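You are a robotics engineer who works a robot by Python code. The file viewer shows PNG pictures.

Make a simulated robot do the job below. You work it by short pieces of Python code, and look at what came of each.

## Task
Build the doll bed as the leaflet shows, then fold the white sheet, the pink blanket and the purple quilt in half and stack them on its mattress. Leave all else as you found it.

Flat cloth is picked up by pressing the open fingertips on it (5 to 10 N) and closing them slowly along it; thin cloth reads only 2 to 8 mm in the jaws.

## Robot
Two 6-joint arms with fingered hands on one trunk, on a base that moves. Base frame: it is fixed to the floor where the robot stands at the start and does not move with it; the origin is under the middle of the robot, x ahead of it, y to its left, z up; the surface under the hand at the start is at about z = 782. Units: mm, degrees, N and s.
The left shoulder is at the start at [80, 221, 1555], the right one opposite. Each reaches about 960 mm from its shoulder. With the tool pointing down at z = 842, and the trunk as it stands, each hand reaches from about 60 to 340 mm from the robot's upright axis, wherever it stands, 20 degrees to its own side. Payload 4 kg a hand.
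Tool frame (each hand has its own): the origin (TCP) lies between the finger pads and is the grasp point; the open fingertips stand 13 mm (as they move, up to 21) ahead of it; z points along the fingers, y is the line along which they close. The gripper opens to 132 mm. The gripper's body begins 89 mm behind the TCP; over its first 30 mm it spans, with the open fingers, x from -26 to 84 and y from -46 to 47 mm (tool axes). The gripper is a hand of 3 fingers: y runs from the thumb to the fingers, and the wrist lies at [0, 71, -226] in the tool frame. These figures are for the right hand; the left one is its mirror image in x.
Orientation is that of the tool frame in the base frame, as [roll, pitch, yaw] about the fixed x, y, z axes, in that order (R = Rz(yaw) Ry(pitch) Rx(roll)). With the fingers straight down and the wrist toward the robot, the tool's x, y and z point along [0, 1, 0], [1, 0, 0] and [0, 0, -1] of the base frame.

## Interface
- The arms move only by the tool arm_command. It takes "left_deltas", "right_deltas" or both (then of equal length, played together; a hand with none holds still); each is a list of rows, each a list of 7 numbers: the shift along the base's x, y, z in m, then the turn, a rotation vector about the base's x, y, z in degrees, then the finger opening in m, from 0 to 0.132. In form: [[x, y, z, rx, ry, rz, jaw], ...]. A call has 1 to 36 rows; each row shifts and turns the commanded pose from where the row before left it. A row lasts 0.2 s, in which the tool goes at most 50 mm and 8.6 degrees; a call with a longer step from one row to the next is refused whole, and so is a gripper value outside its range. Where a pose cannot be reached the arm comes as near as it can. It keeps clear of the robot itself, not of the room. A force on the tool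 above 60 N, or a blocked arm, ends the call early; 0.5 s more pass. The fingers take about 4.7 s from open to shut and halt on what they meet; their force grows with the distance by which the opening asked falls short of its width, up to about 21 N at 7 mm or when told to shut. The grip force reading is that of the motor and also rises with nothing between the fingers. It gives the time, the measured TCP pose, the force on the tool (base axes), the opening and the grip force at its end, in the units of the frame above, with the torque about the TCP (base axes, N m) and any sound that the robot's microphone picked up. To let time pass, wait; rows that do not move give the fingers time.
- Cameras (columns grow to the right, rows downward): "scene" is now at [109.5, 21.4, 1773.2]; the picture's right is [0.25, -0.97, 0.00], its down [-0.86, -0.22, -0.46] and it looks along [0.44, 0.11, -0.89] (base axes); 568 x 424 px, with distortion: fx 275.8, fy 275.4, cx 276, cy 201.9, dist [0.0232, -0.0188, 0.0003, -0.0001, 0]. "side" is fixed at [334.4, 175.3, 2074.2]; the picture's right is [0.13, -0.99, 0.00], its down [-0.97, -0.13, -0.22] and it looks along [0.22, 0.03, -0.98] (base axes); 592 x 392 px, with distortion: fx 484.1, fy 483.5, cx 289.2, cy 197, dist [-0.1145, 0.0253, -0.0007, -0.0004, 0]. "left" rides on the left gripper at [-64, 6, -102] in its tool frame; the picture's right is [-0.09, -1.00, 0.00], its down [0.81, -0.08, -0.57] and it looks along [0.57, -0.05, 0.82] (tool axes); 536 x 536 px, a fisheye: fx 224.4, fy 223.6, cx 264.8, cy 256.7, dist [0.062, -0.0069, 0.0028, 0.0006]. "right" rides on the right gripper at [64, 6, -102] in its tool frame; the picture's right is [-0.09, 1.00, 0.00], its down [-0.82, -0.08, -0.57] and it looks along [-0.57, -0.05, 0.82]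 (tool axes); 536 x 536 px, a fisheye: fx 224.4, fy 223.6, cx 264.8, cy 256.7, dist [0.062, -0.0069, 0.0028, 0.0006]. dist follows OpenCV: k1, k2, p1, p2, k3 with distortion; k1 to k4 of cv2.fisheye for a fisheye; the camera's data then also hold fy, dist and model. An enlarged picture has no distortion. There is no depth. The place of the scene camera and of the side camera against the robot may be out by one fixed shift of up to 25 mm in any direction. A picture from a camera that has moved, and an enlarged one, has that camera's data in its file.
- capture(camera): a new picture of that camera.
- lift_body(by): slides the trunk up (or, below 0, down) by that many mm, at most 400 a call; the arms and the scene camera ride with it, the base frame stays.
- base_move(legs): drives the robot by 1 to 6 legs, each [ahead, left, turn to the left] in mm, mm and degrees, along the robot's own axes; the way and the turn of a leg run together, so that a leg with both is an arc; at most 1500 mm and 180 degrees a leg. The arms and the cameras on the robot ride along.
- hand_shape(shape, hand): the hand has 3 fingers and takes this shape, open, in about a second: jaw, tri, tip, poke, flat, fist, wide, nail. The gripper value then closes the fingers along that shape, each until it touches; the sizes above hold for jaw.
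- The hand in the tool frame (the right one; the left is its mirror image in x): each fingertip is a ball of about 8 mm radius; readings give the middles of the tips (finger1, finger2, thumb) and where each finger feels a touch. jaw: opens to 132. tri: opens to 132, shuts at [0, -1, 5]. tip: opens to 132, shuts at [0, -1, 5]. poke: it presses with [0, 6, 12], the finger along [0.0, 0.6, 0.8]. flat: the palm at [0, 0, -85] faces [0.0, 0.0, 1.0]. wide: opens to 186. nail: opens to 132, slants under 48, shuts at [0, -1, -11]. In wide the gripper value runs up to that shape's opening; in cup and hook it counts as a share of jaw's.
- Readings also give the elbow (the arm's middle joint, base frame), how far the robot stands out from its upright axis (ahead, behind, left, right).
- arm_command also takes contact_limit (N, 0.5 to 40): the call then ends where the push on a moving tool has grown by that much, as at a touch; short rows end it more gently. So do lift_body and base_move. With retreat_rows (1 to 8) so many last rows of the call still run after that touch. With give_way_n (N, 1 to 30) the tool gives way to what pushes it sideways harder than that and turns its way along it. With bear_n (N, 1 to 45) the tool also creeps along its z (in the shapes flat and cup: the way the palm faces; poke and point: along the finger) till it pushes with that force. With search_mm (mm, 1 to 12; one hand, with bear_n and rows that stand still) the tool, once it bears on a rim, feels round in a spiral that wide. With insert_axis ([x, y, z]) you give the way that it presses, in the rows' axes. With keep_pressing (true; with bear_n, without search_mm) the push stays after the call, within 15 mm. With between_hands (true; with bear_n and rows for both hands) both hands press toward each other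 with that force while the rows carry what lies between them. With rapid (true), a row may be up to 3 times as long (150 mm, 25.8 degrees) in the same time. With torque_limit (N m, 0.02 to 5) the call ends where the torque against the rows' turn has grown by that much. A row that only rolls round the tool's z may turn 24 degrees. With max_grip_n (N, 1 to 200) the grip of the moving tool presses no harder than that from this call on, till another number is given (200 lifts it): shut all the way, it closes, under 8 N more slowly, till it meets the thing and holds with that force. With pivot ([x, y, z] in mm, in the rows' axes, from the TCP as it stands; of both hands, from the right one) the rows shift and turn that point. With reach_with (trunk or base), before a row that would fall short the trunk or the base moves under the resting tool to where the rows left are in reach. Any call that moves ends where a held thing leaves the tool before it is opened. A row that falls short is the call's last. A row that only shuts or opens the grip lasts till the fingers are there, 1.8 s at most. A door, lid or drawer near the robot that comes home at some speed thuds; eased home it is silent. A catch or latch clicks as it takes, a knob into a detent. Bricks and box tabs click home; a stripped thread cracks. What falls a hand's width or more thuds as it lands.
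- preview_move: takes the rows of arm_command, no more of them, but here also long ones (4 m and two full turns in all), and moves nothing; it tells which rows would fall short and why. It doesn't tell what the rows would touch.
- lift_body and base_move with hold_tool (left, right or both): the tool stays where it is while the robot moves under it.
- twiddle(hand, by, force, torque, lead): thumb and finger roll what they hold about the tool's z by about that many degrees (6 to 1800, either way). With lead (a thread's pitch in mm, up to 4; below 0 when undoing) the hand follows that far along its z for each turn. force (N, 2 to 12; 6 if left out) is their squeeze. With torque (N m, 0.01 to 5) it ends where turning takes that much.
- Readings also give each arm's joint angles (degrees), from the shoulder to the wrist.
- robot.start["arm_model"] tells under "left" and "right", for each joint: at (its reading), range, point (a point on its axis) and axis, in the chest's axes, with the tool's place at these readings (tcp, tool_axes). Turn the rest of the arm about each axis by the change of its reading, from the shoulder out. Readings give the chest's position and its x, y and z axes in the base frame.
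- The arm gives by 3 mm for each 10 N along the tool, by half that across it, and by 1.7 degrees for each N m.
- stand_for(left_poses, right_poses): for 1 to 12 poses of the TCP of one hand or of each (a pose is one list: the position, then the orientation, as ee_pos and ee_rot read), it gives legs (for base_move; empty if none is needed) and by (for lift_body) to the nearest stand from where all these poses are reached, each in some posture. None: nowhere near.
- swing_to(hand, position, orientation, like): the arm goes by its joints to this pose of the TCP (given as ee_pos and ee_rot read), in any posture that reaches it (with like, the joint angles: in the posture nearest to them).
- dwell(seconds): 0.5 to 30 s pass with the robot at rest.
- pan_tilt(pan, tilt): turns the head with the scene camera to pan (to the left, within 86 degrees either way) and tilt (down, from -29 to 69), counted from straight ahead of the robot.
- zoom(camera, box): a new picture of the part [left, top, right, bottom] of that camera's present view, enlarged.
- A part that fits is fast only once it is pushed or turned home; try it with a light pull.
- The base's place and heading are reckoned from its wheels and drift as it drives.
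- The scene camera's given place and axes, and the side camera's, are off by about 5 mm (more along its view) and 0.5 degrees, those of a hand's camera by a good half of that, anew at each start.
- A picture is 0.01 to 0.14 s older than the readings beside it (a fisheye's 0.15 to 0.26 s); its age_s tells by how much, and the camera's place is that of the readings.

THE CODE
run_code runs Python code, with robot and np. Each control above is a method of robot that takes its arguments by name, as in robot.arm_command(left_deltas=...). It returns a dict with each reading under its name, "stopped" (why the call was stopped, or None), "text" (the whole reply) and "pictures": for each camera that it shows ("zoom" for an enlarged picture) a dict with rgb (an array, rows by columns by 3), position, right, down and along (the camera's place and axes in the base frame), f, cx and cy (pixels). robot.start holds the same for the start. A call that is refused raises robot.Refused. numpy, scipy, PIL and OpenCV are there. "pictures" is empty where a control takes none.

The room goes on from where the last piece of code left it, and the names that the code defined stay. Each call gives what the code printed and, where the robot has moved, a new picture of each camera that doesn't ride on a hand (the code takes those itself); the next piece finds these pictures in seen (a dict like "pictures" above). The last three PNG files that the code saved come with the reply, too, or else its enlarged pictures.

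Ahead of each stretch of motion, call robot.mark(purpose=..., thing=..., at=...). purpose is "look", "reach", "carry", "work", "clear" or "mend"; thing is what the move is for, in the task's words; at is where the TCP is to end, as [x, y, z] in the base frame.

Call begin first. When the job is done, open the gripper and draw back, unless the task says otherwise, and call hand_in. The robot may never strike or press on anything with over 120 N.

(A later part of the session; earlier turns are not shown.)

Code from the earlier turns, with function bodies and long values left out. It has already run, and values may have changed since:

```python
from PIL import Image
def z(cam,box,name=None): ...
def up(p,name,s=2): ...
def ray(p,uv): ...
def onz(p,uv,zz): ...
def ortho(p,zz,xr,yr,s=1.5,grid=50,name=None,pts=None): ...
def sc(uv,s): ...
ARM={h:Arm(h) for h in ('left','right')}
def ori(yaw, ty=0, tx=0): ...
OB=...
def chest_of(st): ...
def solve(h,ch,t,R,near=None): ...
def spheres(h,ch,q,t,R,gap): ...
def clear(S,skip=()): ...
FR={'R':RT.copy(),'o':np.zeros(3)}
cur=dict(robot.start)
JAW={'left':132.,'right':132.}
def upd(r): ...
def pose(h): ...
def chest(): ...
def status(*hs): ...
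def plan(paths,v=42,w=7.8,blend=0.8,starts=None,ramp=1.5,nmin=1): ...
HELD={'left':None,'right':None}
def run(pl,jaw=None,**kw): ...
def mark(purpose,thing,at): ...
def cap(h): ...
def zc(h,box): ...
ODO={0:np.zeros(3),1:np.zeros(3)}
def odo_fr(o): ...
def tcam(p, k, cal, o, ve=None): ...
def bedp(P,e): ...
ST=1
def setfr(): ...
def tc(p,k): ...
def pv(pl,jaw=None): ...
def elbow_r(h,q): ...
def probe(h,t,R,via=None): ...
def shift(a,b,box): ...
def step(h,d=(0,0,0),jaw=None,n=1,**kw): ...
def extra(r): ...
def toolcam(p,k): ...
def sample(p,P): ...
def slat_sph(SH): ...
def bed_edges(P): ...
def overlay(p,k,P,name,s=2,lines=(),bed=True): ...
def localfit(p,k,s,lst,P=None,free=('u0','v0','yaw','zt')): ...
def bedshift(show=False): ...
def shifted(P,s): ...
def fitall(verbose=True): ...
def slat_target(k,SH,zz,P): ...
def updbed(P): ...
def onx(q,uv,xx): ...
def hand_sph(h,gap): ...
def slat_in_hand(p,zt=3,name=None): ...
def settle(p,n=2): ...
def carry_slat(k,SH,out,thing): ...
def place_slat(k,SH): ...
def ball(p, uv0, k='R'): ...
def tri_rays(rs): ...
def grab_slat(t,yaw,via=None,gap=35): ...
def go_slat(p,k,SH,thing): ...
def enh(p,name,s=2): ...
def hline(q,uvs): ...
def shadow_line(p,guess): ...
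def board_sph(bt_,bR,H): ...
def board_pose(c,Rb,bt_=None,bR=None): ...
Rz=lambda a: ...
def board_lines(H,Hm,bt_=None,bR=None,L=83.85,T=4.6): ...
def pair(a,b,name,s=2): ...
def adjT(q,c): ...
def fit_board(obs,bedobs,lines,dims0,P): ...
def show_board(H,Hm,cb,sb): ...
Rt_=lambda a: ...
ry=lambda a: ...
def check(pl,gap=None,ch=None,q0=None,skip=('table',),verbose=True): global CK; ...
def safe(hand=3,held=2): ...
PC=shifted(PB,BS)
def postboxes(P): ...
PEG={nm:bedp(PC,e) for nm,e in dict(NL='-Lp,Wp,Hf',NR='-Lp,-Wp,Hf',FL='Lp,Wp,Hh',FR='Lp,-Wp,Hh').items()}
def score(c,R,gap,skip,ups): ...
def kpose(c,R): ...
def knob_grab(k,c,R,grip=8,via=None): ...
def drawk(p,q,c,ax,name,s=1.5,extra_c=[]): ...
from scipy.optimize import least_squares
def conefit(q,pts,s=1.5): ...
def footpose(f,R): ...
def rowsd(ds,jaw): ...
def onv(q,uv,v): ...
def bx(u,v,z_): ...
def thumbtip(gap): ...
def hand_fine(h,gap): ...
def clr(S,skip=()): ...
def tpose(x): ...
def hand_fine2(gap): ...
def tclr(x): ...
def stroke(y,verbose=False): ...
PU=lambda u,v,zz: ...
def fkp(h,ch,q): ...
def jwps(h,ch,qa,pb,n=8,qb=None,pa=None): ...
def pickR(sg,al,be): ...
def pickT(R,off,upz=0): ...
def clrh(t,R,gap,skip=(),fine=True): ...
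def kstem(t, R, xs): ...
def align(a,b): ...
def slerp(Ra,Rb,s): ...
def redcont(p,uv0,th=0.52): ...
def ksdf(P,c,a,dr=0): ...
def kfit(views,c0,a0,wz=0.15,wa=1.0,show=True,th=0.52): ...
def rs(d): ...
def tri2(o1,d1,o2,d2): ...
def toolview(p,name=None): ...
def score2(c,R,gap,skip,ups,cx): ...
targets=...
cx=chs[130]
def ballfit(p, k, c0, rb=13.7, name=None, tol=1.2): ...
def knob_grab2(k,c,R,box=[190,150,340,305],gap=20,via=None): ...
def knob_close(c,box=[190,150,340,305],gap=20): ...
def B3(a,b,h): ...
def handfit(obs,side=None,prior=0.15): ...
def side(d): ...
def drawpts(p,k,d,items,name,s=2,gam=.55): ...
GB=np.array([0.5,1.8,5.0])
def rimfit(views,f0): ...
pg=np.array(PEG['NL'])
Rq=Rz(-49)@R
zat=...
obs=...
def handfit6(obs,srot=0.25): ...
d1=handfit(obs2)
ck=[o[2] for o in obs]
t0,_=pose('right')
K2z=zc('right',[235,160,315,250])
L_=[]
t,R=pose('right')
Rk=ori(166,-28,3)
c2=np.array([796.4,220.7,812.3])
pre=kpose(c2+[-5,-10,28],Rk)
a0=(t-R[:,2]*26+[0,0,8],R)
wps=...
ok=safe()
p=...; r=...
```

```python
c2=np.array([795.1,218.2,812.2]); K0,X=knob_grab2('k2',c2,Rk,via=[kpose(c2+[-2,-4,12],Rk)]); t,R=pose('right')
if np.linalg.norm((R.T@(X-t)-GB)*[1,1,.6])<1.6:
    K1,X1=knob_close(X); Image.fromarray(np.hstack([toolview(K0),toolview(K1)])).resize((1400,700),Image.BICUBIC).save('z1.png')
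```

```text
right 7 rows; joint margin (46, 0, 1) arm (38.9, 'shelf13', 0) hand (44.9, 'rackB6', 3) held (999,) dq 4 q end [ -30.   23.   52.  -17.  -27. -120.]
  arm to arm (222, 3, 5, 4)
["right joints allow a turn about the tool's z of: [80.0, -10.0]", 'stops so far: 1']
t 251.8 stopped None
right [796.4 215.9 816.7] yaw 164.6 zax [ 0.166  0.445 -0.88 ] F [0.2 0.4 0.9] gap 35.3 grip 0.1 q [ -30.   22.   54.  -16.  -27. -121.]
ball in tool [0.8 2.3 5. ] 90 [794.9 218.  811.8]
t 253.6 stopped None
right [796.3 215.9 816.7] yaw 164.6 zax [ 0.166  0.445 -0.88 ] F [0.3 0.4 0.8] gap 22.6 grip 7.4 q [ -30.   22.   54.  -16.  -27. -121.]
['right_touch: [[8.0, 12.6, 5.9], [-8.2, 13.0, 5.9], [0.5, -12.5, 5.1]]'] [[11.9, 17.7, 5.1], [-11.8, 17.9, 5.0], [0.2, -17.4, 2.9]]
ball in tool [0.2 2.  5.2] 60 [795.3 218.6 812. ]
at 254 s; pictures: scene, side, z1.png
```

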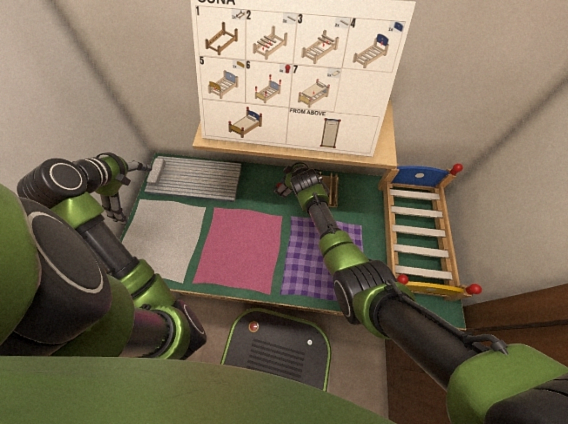

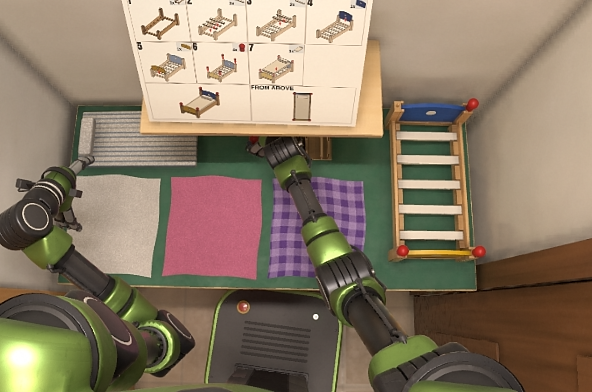

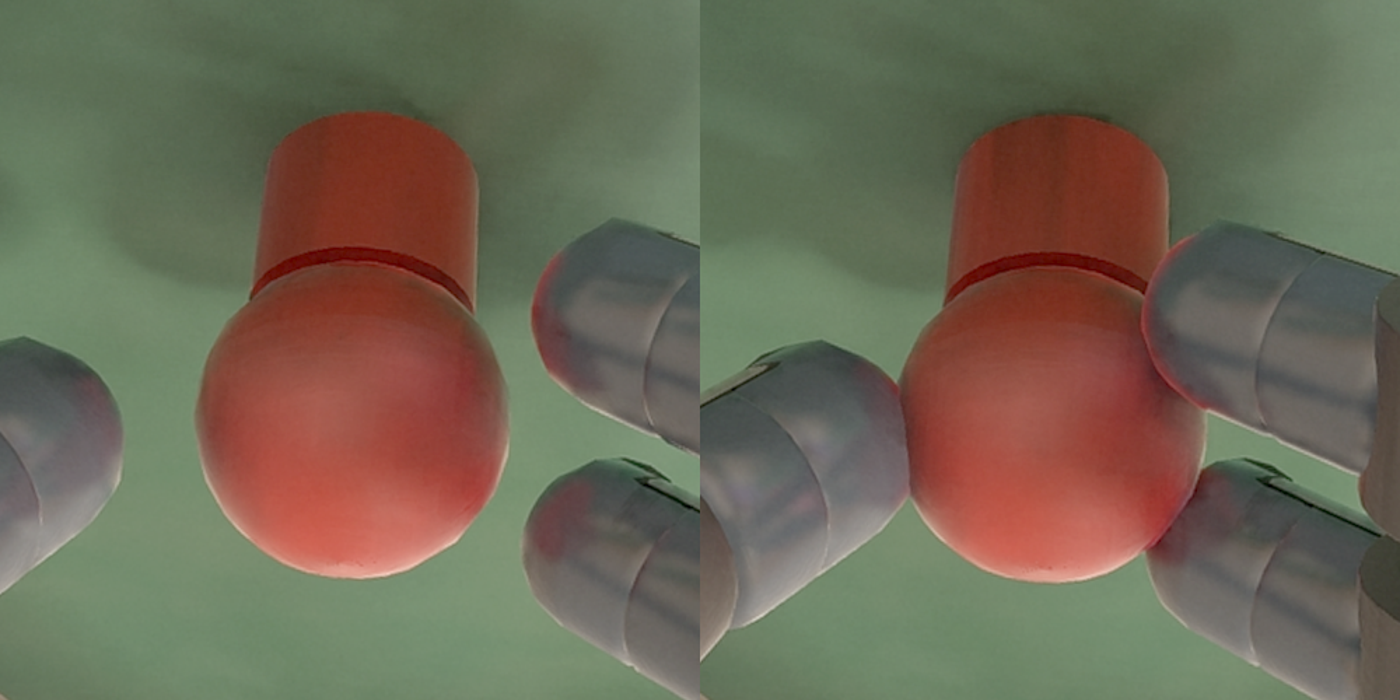

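```python
t,R=pose('right'); KB=np.array([0.3,2.0,5.1]); KAt=R.T@np.array([0,0,1.]); KF=KB-27.5*KAt+[0,-0.5,0]
HELD['right']=np.array([[*KB,14],[*(KB*.35+KF*.65),11.5]]); OB.pop('k2',None)
pg=np.array(PEG['FL']); Rq=Rz(-20)@R; hv=footpose(pg+[-2,-1,16],Rq)
print({k:OB[k].round(0).tolist() for k in ('rack','rackY','rackB')})
wps=[(t+[-6,-6,22],R),footpose([760,130,835],Rz(-3)@R),footpose([745,-20,850],Rz(-10)@R),footpose([770,-130,905],Rz(-18)@R),footpose([830,-155,950],Rq),footpose(pg+[-4,-1,27],Rq),hv]
p=settle(plan({'right':wps},v=38),3); check(p,gap=22); print(safe())
if safe() and pv(p):
    mark('carry','red knob',footpose(pg,Rq)[0]); run(p); status('right'); t,R=pose('right'); print(cur['right_fingertips'])
    K2=zc('right',[190,110,350,305]); K2z=zc('right',[225,140,315,240]); 
    Sz=zat('side',pg+[0,0,25],16)
    for i,(pp,k) in enumerate([(K2,'R'),(K2z,'R'),(Sz,'S')]): drawk(pp,tc(pp,k),t+R@KB,R@KAt,'z%d.png'%(i+1),s=2,extra_c=[(pg,3.9),(pg+[0,0,10.7],1.9)])
    print('foot',(t+R@KF-pg).round(1))
```

```text
{'rack': [[746.0, 5.0, 782.0], [876.0, 105.0, 790.0]], 'rackY': [[746.0, 14.0, 782.0], [876.0, 37.0, 815.0]], 'rackB': [[746.0, 74.0, 782.0], [876.0, 97.0, 815.0]]}
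right 18 rows; joint margin (17, 10, 5) arm (27.5, 'shelf12', 8) hand (25.0, 'back27', 14) held (7.1, 'head1', 14) dq 10 q end [   9.   22.   80.    8.  -52. -152.]
  arm to arm (223, 0, 5, 4)
True
["right joints allow a turn about the tool's z of: [330.0, -10.0]", 'stops so far: 1']
t 258.2 stopped None
right [ 853.7 -156.6  968. ] yaw 144.6 zax [ 0.307  0.351 -0.885] F [0.1 0.5 1.5] gap 22.6 grip 8.2 q [   9.   21.   81.    7.  -52. -152.]
[[11.9, 17.7, 5.1], [-11.8, 17.9, 5.0], [0.2, -17.4, 2.9]]
foot [-1.6 -1.3 16.6]
at 258 s; pictures: scene, side, z1.png, z2.png, z3.png
```

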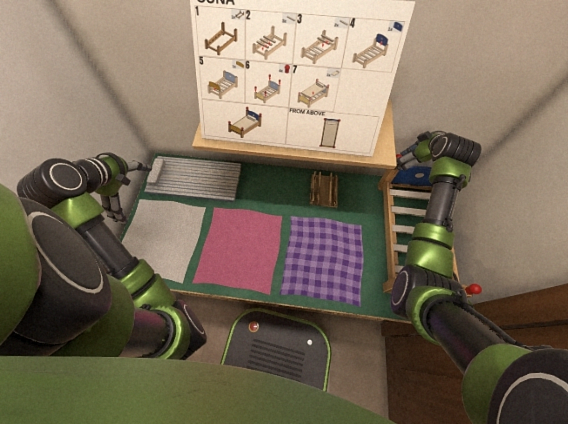

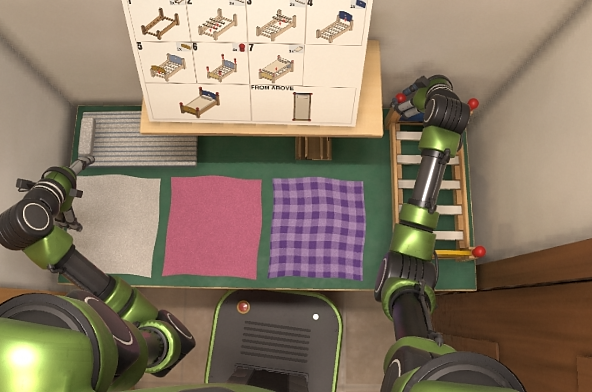

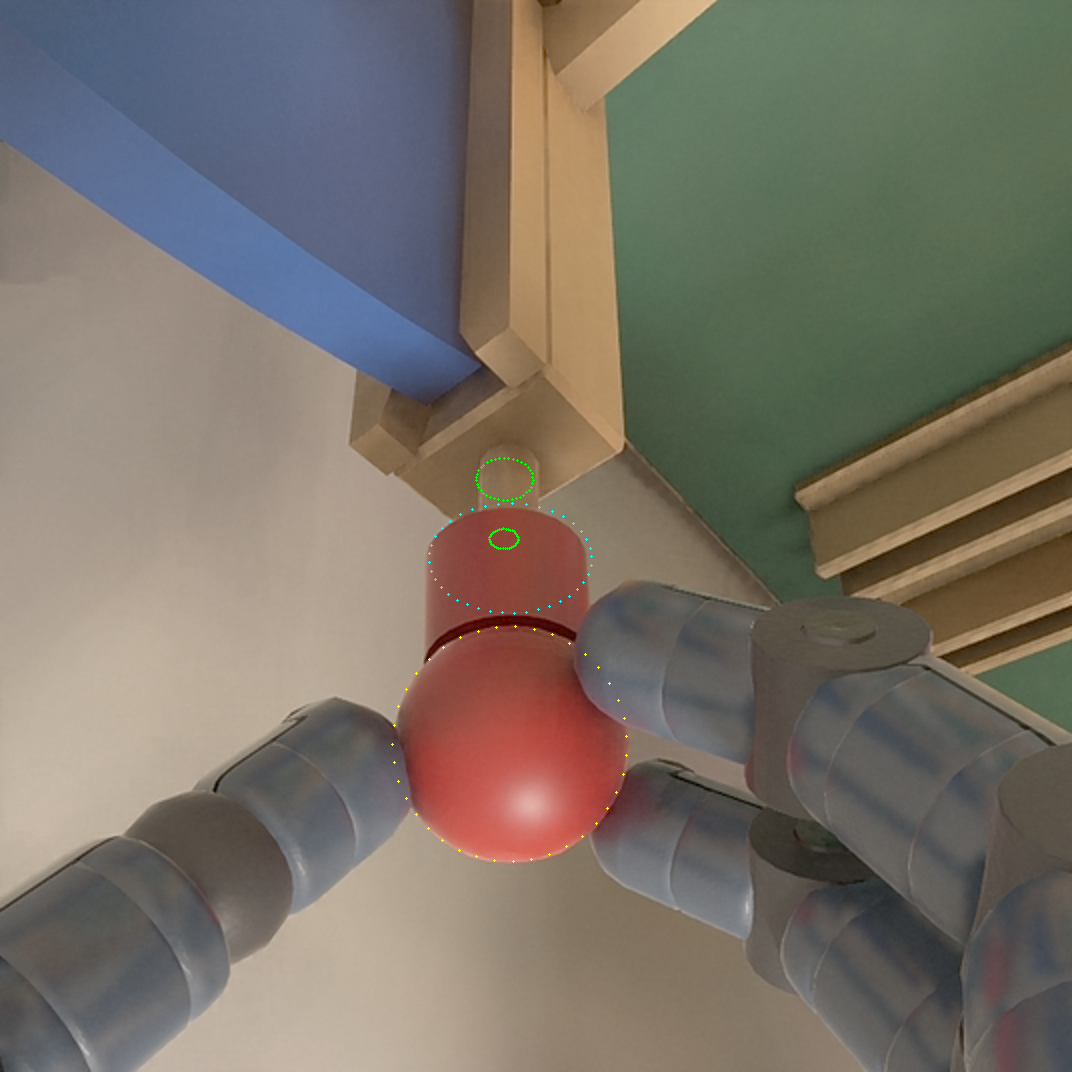

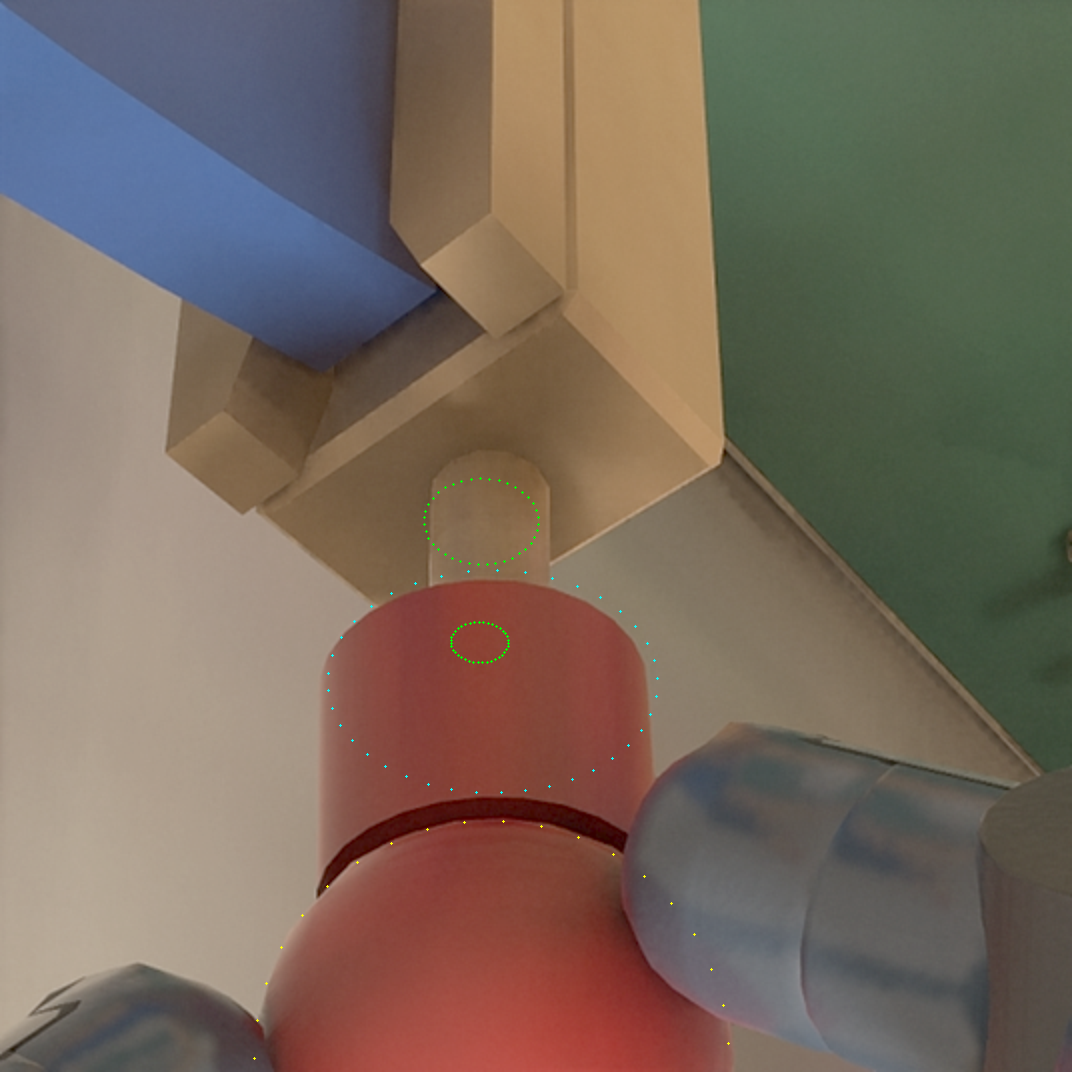

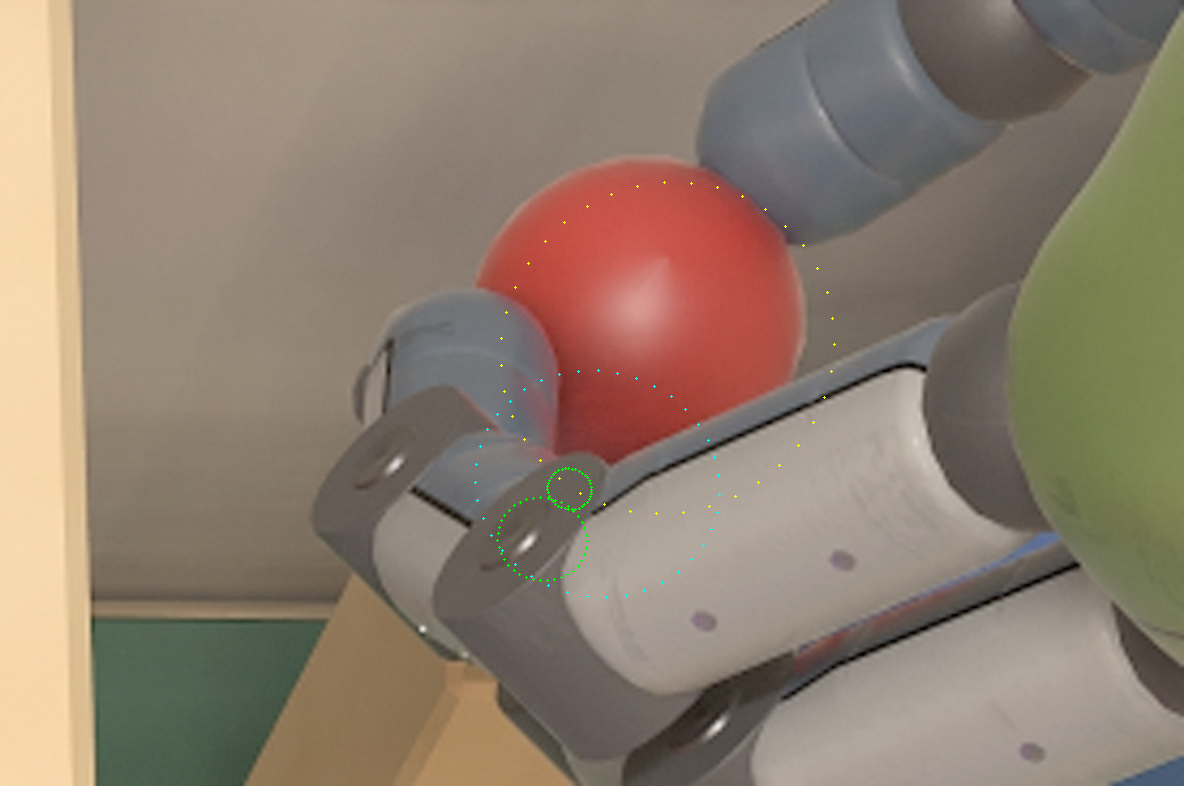

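```python
Hh=PC['Hh']
obs=[(K2z,2,B3(a_,b_,Hh),uv) for a_,b_,uv in [(172.66,78.76,(494,214)),(178.29,78.76,(422,264)),(172.66,85.84,(566,290)),(178.29,85.84,(496,338)),(195.23,78.76,(226,409)),(200.87,78.76,(166,450)),(200.87,85.84,(245,514))]]+[(K2z,2,pg,(490,496))]+[(K2,2,B3(172.66,88.7,66.87),(556,77)),(K2,2,B3(172.66,95.9,66.87),(587,110))]
d1=handfit(obs); qs=tc(Sz,'S'); Ds=np.array([ray(qs,sc(u,2)) for u in [(478,283),(510,212),(570,170),(640,154),(695,162),(790,245),(806,315),(797,372)]]); cb=t+R@KB
def side(d):
    v=cb+d+[-0.4,0.2,0]-qs['position']; return (np.linalg.norm(v-Ds*(Ds@v)[:,None],axis=1)-13.75)/0.5
d2=handfit(obs,side); print('foot rel peg',(t+R@KF+d1-pg).round(1),(t+R@KF+d2-pg).round(1))
qq=tc(K2z,'R'); qq['position']=qq['position']+d2; zf=(t+R@KF+d2)[2]+0.6; P=np.array([onz(qq,sc(u,2),zf) for u in [(325,660),(350,622),(410,590),(490,579),(570,594),(625,630),(647,670)]])
r=least_squares(lambda x:np.linalg.norm(P[:,:2]-x,axis=1)-10.4,pg[:2]); print('rim centre rel peg',(r.x-pg[:2]).round(1),r.fun.round(2))
```

```text
delta [1.73 1.05 0.69] [-0.  -0.1 -0.   0.1  0.2  0.   0.1  0.1  0.  -0.   0.1  0.2 -0.   0.
  0.1 -0.2 -0.1 -0.6 -0.6  0.3  0.1  0.   0. ]
delta [ 2.53  1.85 -0.62] [ 0.  -0.3  0.  -0.   0.3 -0.   0.2  0.1 -0.1  0.  -0.1  0.3 -0.1  0.1
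  0.2 -0.   0.1 -1.2 -0.4 -0.2  0.2  0.6  0.5  0.4  0.3  0.1 -0.  -0.1
  0.1  0.1 -0. ]
foot rel peg [ 0.1 -0.3 17.3] [ 0.9  0.5 16. ]
rim centre rel peg [0.8 0.4] [ 0.06  0.12 -0.06 -0.12  0.02  0.09  0.05]
at 258 s; pictures: none, as the robot has not moved
```

```python
mark('work','red knob',footpose(pg,Rq)[0]); t0,_=pose('right')
r=upd(robot.arm_command(right_deltas=rowsd([(-0.4,-0.2,-2),(-0.3,-0.1,-1.5),(0,0,-1)]+[(0,0,-0.9)]*6+[(0,0,-1.5)]*4+[(0,0,0)]*2,20),contact_limit=3)); status('right'); print(extra(r)[2:])
t,R=pose('right'); print('moved',(t-t0).round(1))
K2z=zc('right',[225,140,315,240]); drawpts(K2z,'R',d2,[([o[2] for o in obs],(0,0,255)),(pg,10.4,(0,255,255))],'z1.png')
```

```text
t 261.9 stopped None
right [ 853.  -157.1  952.5] yaw 144.5 zax [ 0.307  0.358 -0.882] F [0.1 0.2 1.5] gap 21.1 grip 3.5 q [   9.   21.   79.    8.  -50. -153.]
['right_touch: [[7.5, 11.3, 6.0], [-8.8, 13.7, 6.6], [-0.4, -12.1, 6.2]]']
moved [ -0.8  -0.4 -15.5]
at 262 s; pictures: scene, side, z1.png
```

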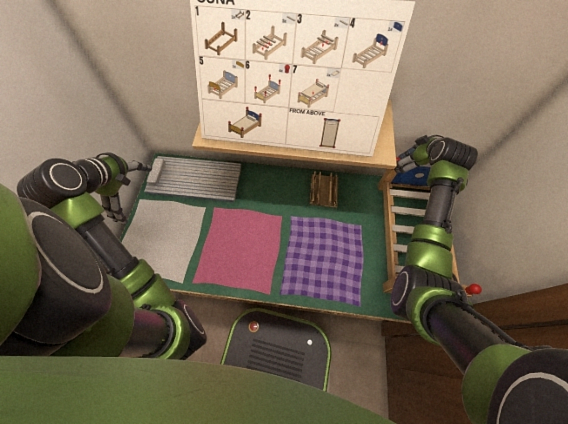

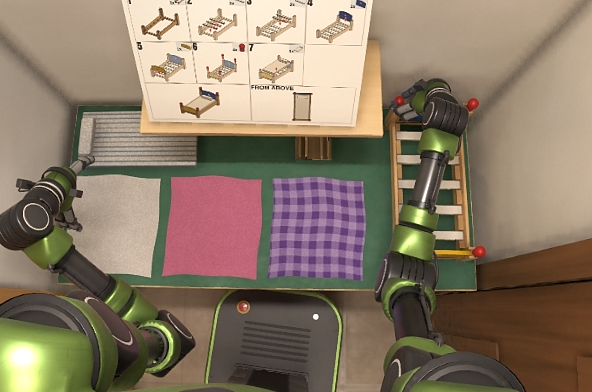

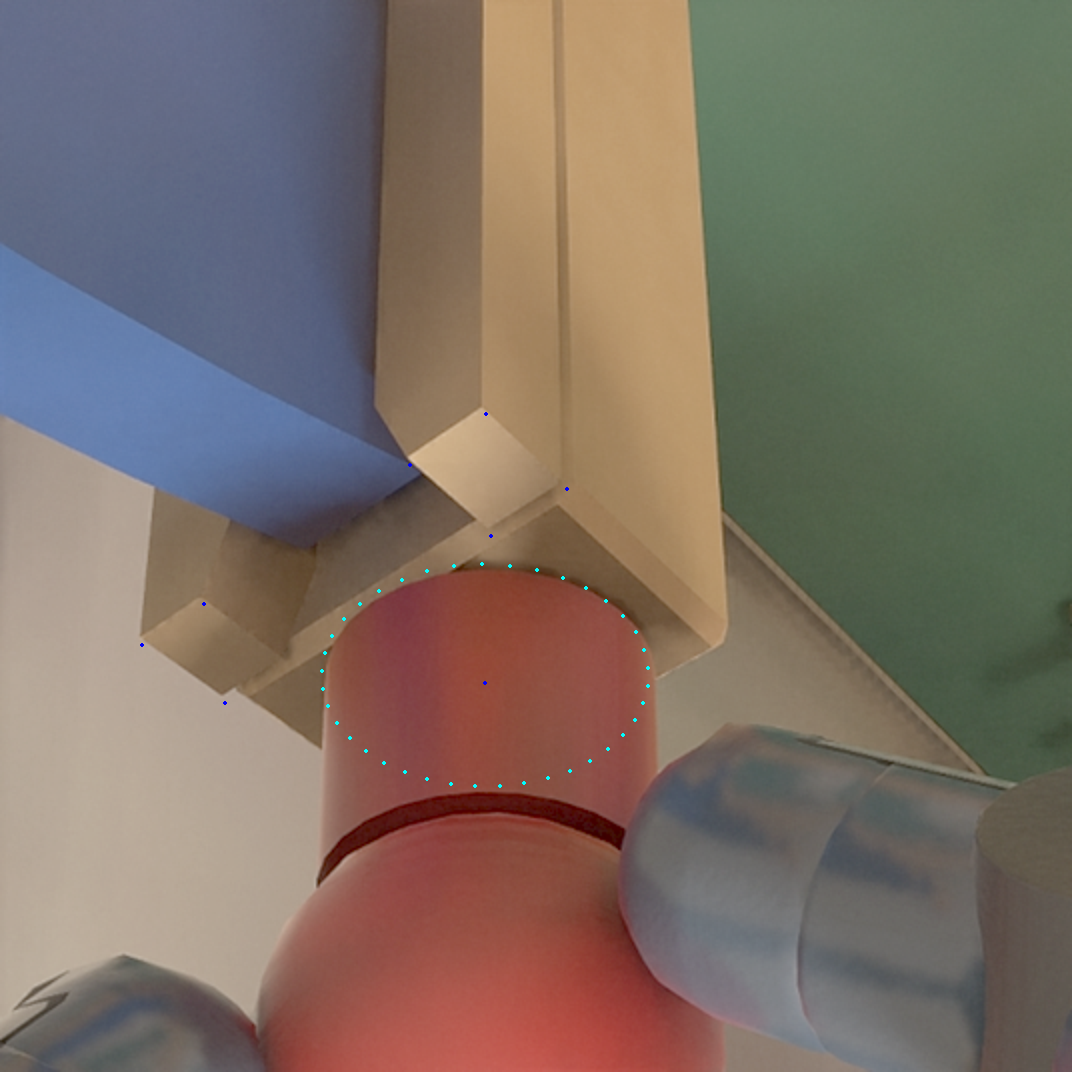

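```python
mark('clear','red knob',pose('right')[0]+[-20,-20,30]); r=upd(robot.arm_command(right_deltas=rowsd([(0,0,-0.6)],20)+rowsd([(0,0,0)],35))); JAW['right']=35; status('right','left')
OB['kFL']=bx((pg[0]-14,pg[0]+14),(pg[1]-14,pg[1]+14),(919,961)); HELD['right']=None
L=z('side',[165,35,335,128]); up(L,'z1.png',2)
M=z('side',[65,100,215,180]); up(M,'z2.png',2)
Ml=z('scene',[135,145,255,210]); up(Ml,'z3.png',2)
```

```text
t 263.2 stopped None
right [ 853.  -157.1  951.7] yaw 144.5 zax [ 0.307  0.358 -0.882] F [0.3 0.1 1.6] gap 34.7 grip 0.0 q [   9.   21.   78.    8.  -50. -153.]
left [ 579.5  571.4 1066.2] yaw 167.5 zax [ 0.161  0.058 -0.985] F [0.  0.3 1. ] gap 131.8 grip 0.1 q [ 52.  -8. 138.  37. -94. 135.]
at 263 s; pictures: scene, side, z1.png, z2.png, z3.png
```

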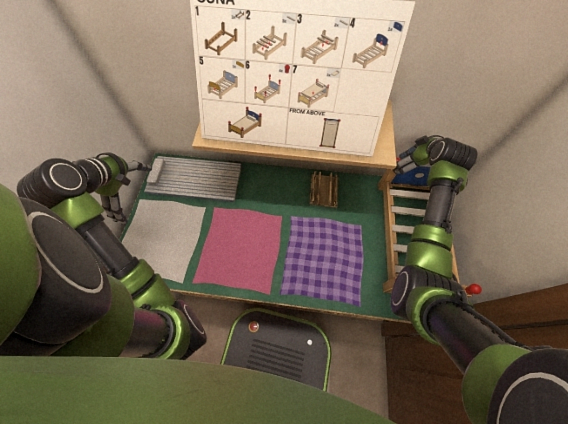

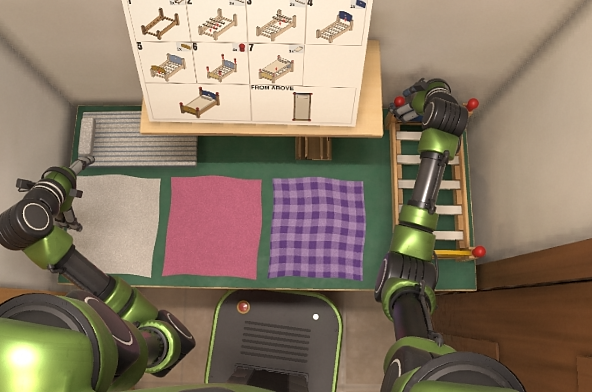

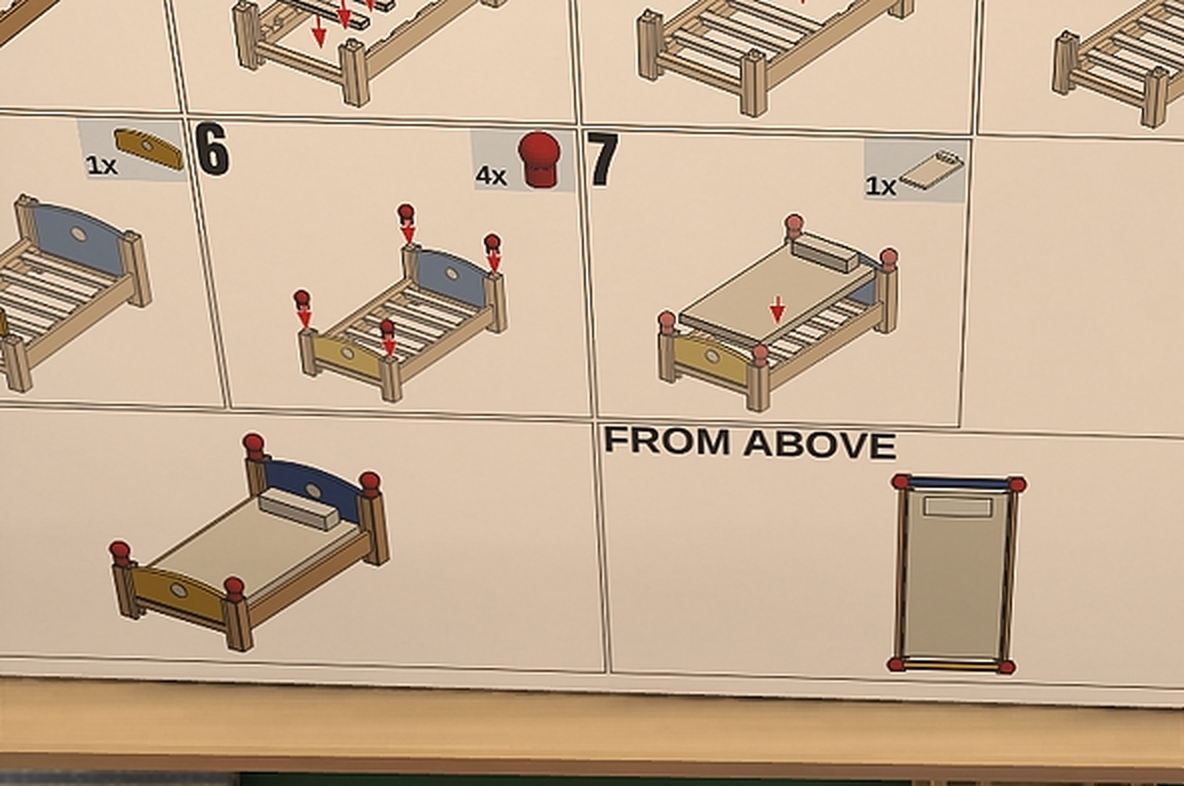

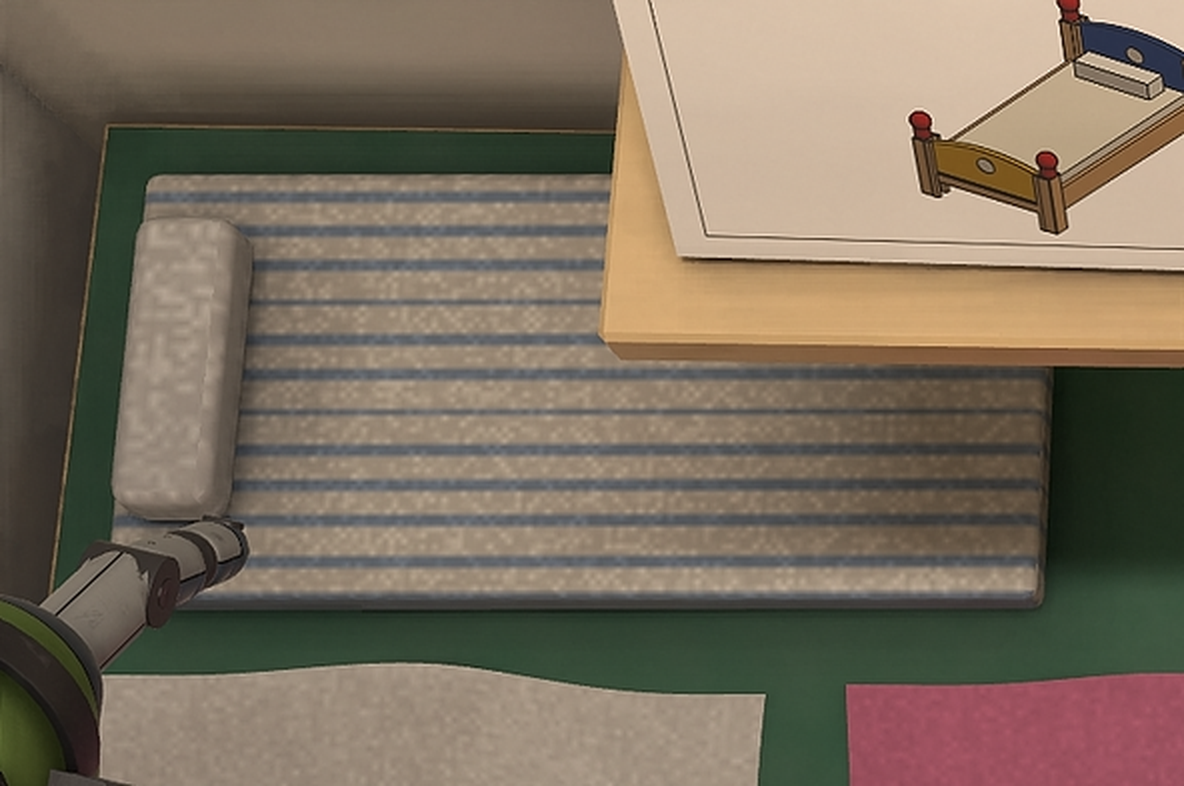

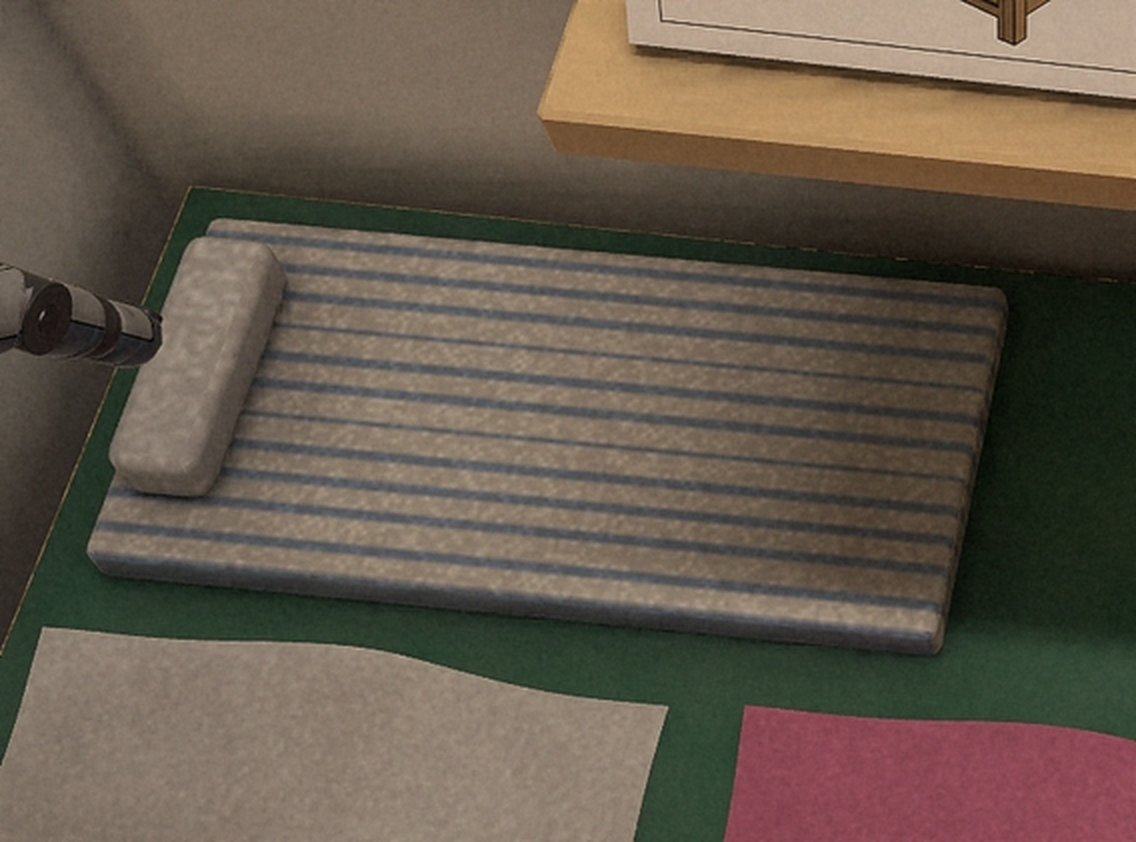

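```python
print(ODO,ST,FR.keys())
Lp=cap('left'); up(Lp,'z1.png',2)
ortho(tc(M,'S'),803,(705,905),(360,740),s=3,grid=20,name='z2.png'); ortho(tc(Ml,'C'),803,(705,905),(360,740),s=3,grid=20,name='z3.png')
```

```text
{0: array([0., 0., 0.]), 1: array([1.14741954, 0.1898412 , 0.04761426])} 1 dict_keys(['R', 'o'])
at 263 s; pictures: z1.png, z2.png, z3.png
```

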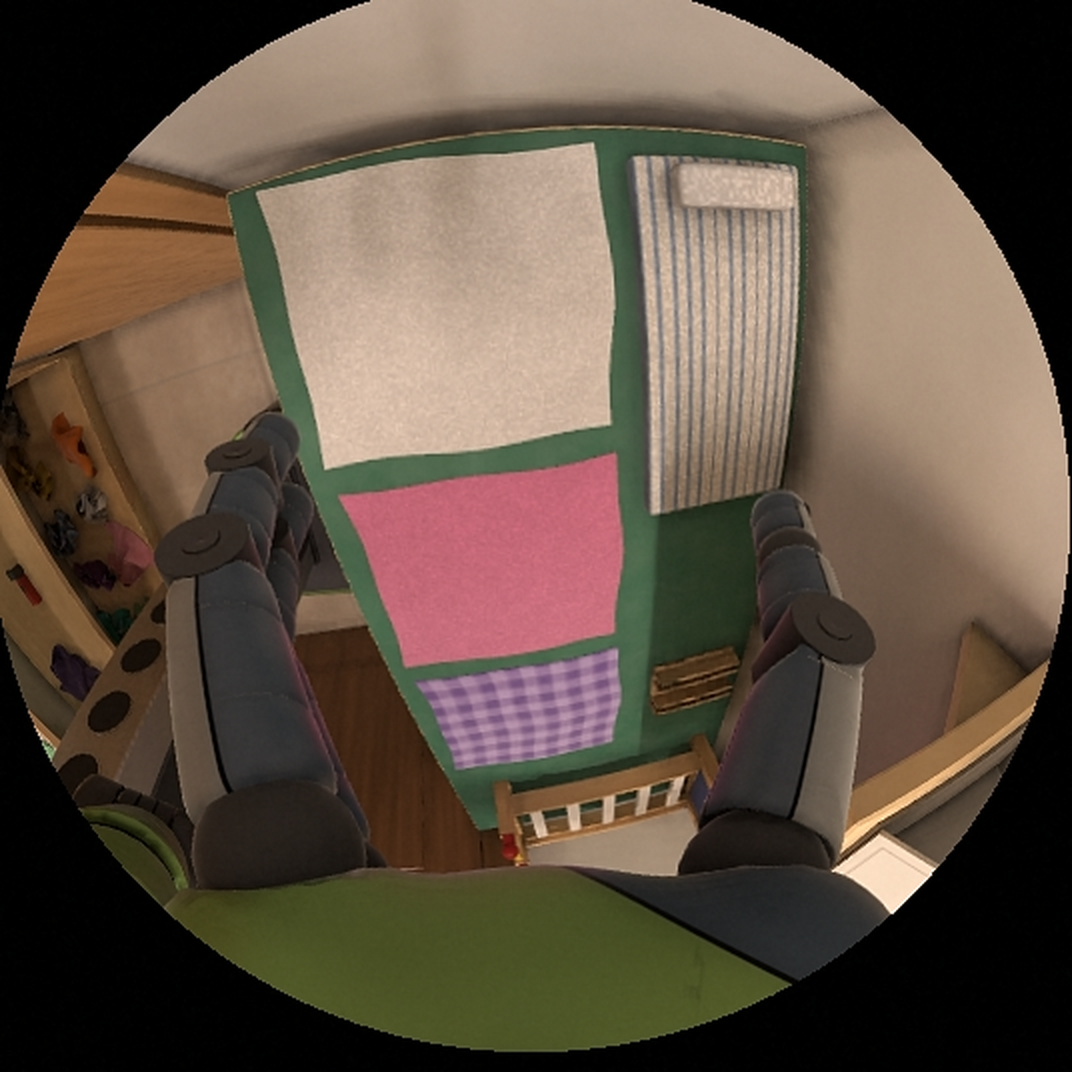

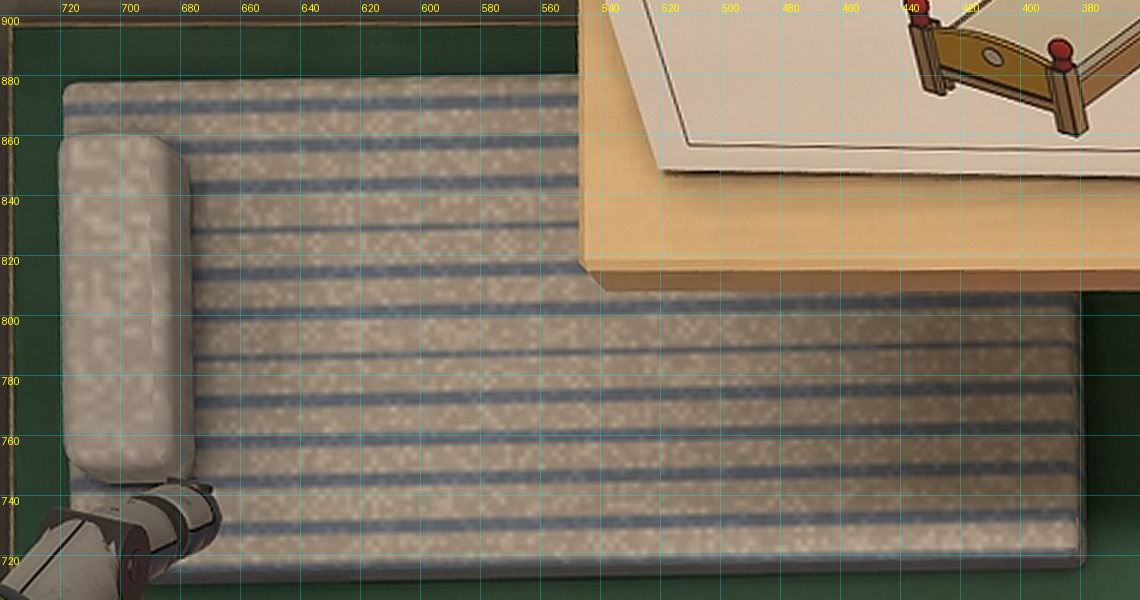

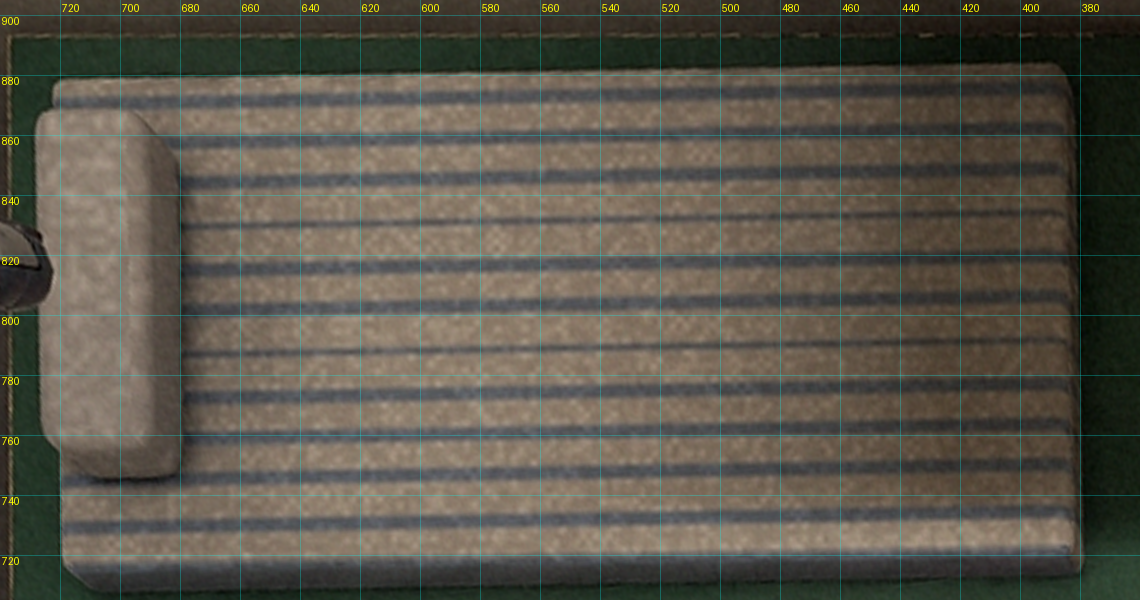

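```python
print(chest()[0], chest_of((172,170,-6.9,1467))[0], ARM['left'].rng.T)
def ev(h,st,t,R,gap=100):
    cx_=chest_of(st); q=solve(h,cx_,t,R)
    if q is None: return None
    m=np.minimum(q-ARM[h].rng[:,0],ARM[h].rng[:,1]-q); a,H=spheres(h,cx_,q,np.asarray(t,float),R,gap)
    return round(m.min()),int(m.argmin()),round(clear(a)[0]),clear(a)[1],q.round(0).astype(int).tolist()
print('pick')
for zc_ in (1467,1400,1337,1270):
    print(zc_,[ev('left',(172,170,-6.9,zc_),[799.5,564,zz],ori(180,ty,0)) for zz,ty in ((790,0),(860,0))])
print('place')
for vb in (100,50,0,-50):
  for zc_ in (1467,1400,1337):
    print(vb,zc_,[ev('left',(172,vb,-6.9,zc_),[683,-249,zz],ori(90,ty,0)) for zz,ty in ((850,0),(960,0))])
```

```text
[ 179.92802474  170.43380451 1466.8       ] [ 179.12950665  170.64817814 1467.        ] [[-107.   -25.5    2.  -164.  -115.  -172. ]
 [ 107.   124.   147.   164.   115.   172. ]]
pick
1467 [(26, 5, 97, 'shelf10', [29, 19, 58, 22, -42, 146]), (20, 5, 71, 'shelf11', [29, 16, 74, 18, -54, 152])]
1400 [(20, 5, 107, 'shelf11', [29, 17, 74, 18, -54, 152]), (16, 5, 75, 'shelf11', [29, 17, 86, 16, -65, 156])]
1337 [(17, 5, 114, 'shelf13', [29, 16, 84, 16, -64, 155]), (14, 5, 77, 'leaf13', [29, 18, 94, 15, -75, 158])]
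1270 [(14, 5, 73, 'table6', [29, 18, 93, 15, -74, 158]), (11, 5, 77, 'leaf13', [29, 22, 100, 14, -84, 161])]
place
100 1467 [None, (39, 5, 46, 'shelf11', [-44, 45, 45, 28, -60, 133])]
100 1400 [(30, 2, 41, 'shelf11', [-44, 48, 32, 32, -51, 126]), (34, 5, 41, 'shelf11', [-44, 44, 57, 26, -70, 138])]
100 1337 [(38, 5, 46, 'shelf11', [-44, 44, 49, 27, -63, 134]), (30, 5, 37, 'shelf10', [-44, 46, 64, 25, -78, 142])]
50 1467 [(29, 2, 41, 'shelf11', [-40, 42, 31, 36, -47, 118]), (39, 5, 45, 'shelf11', [-40, 36, 61, 28, -67, 133])]
50 1400 [(43, 5, 46, 'shelf11', [-40, 36, 52, 30, -61, 129]), (34, 5, 42, 'shelf11', [-40, 37, 70, 27, -77, 138])]
50 1337 [(37, 5, 52, 'shelf11', [-40, 36, 64, 28, -70, 135]), (30, 5, 39, 'shelf10', [-40, 40, 76, 26, -84, 142])]
0 1467 [(48, 2, 46, 'shelf11', [-37, 31, 50, 34, -56, 121]), (40, 5, 46, 'shelf11', [-37, 29, 72, 29, -73, 132])]
0 1400 [(43, 5, 51, 'shelf11', [-37, 29, 65, 30, -67, 129]), (33, 4, 43, 'shelf11', [-37, 31, 80, 28, -82, 137])]
0 1337 [(38, 5, 56, 'shelf11', [-37, 29, 75, 29, -76, 134]), (25, 4, 42, 'shelf11', [-37, 34, 85, 28, -90, 141])]
-50 1467 [(49, 1, 51, 'shelf11', [-33, 24, 62, 34, -62, 120]), (37, 4, 48, 'shelf11', [-33, 23, 81, 30, -78, 130])]
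-50 1400 [(43, 4, 56, 'shelf11', [-33, 23, 74, 31, -72, 127]), (28, 4, 46, 'shelf11', [-33, 26, 88, 30, -87, 136])]
-50 1337 [(35, 4, 61, 'shelf11', [-33, 24, 83, 30, -80, 132]), (21, 4, 45, 'shelf11', [-33, 30, 94, 30, -94, 140])]
at 263 s; pictures: none, as the robot has not moved
```

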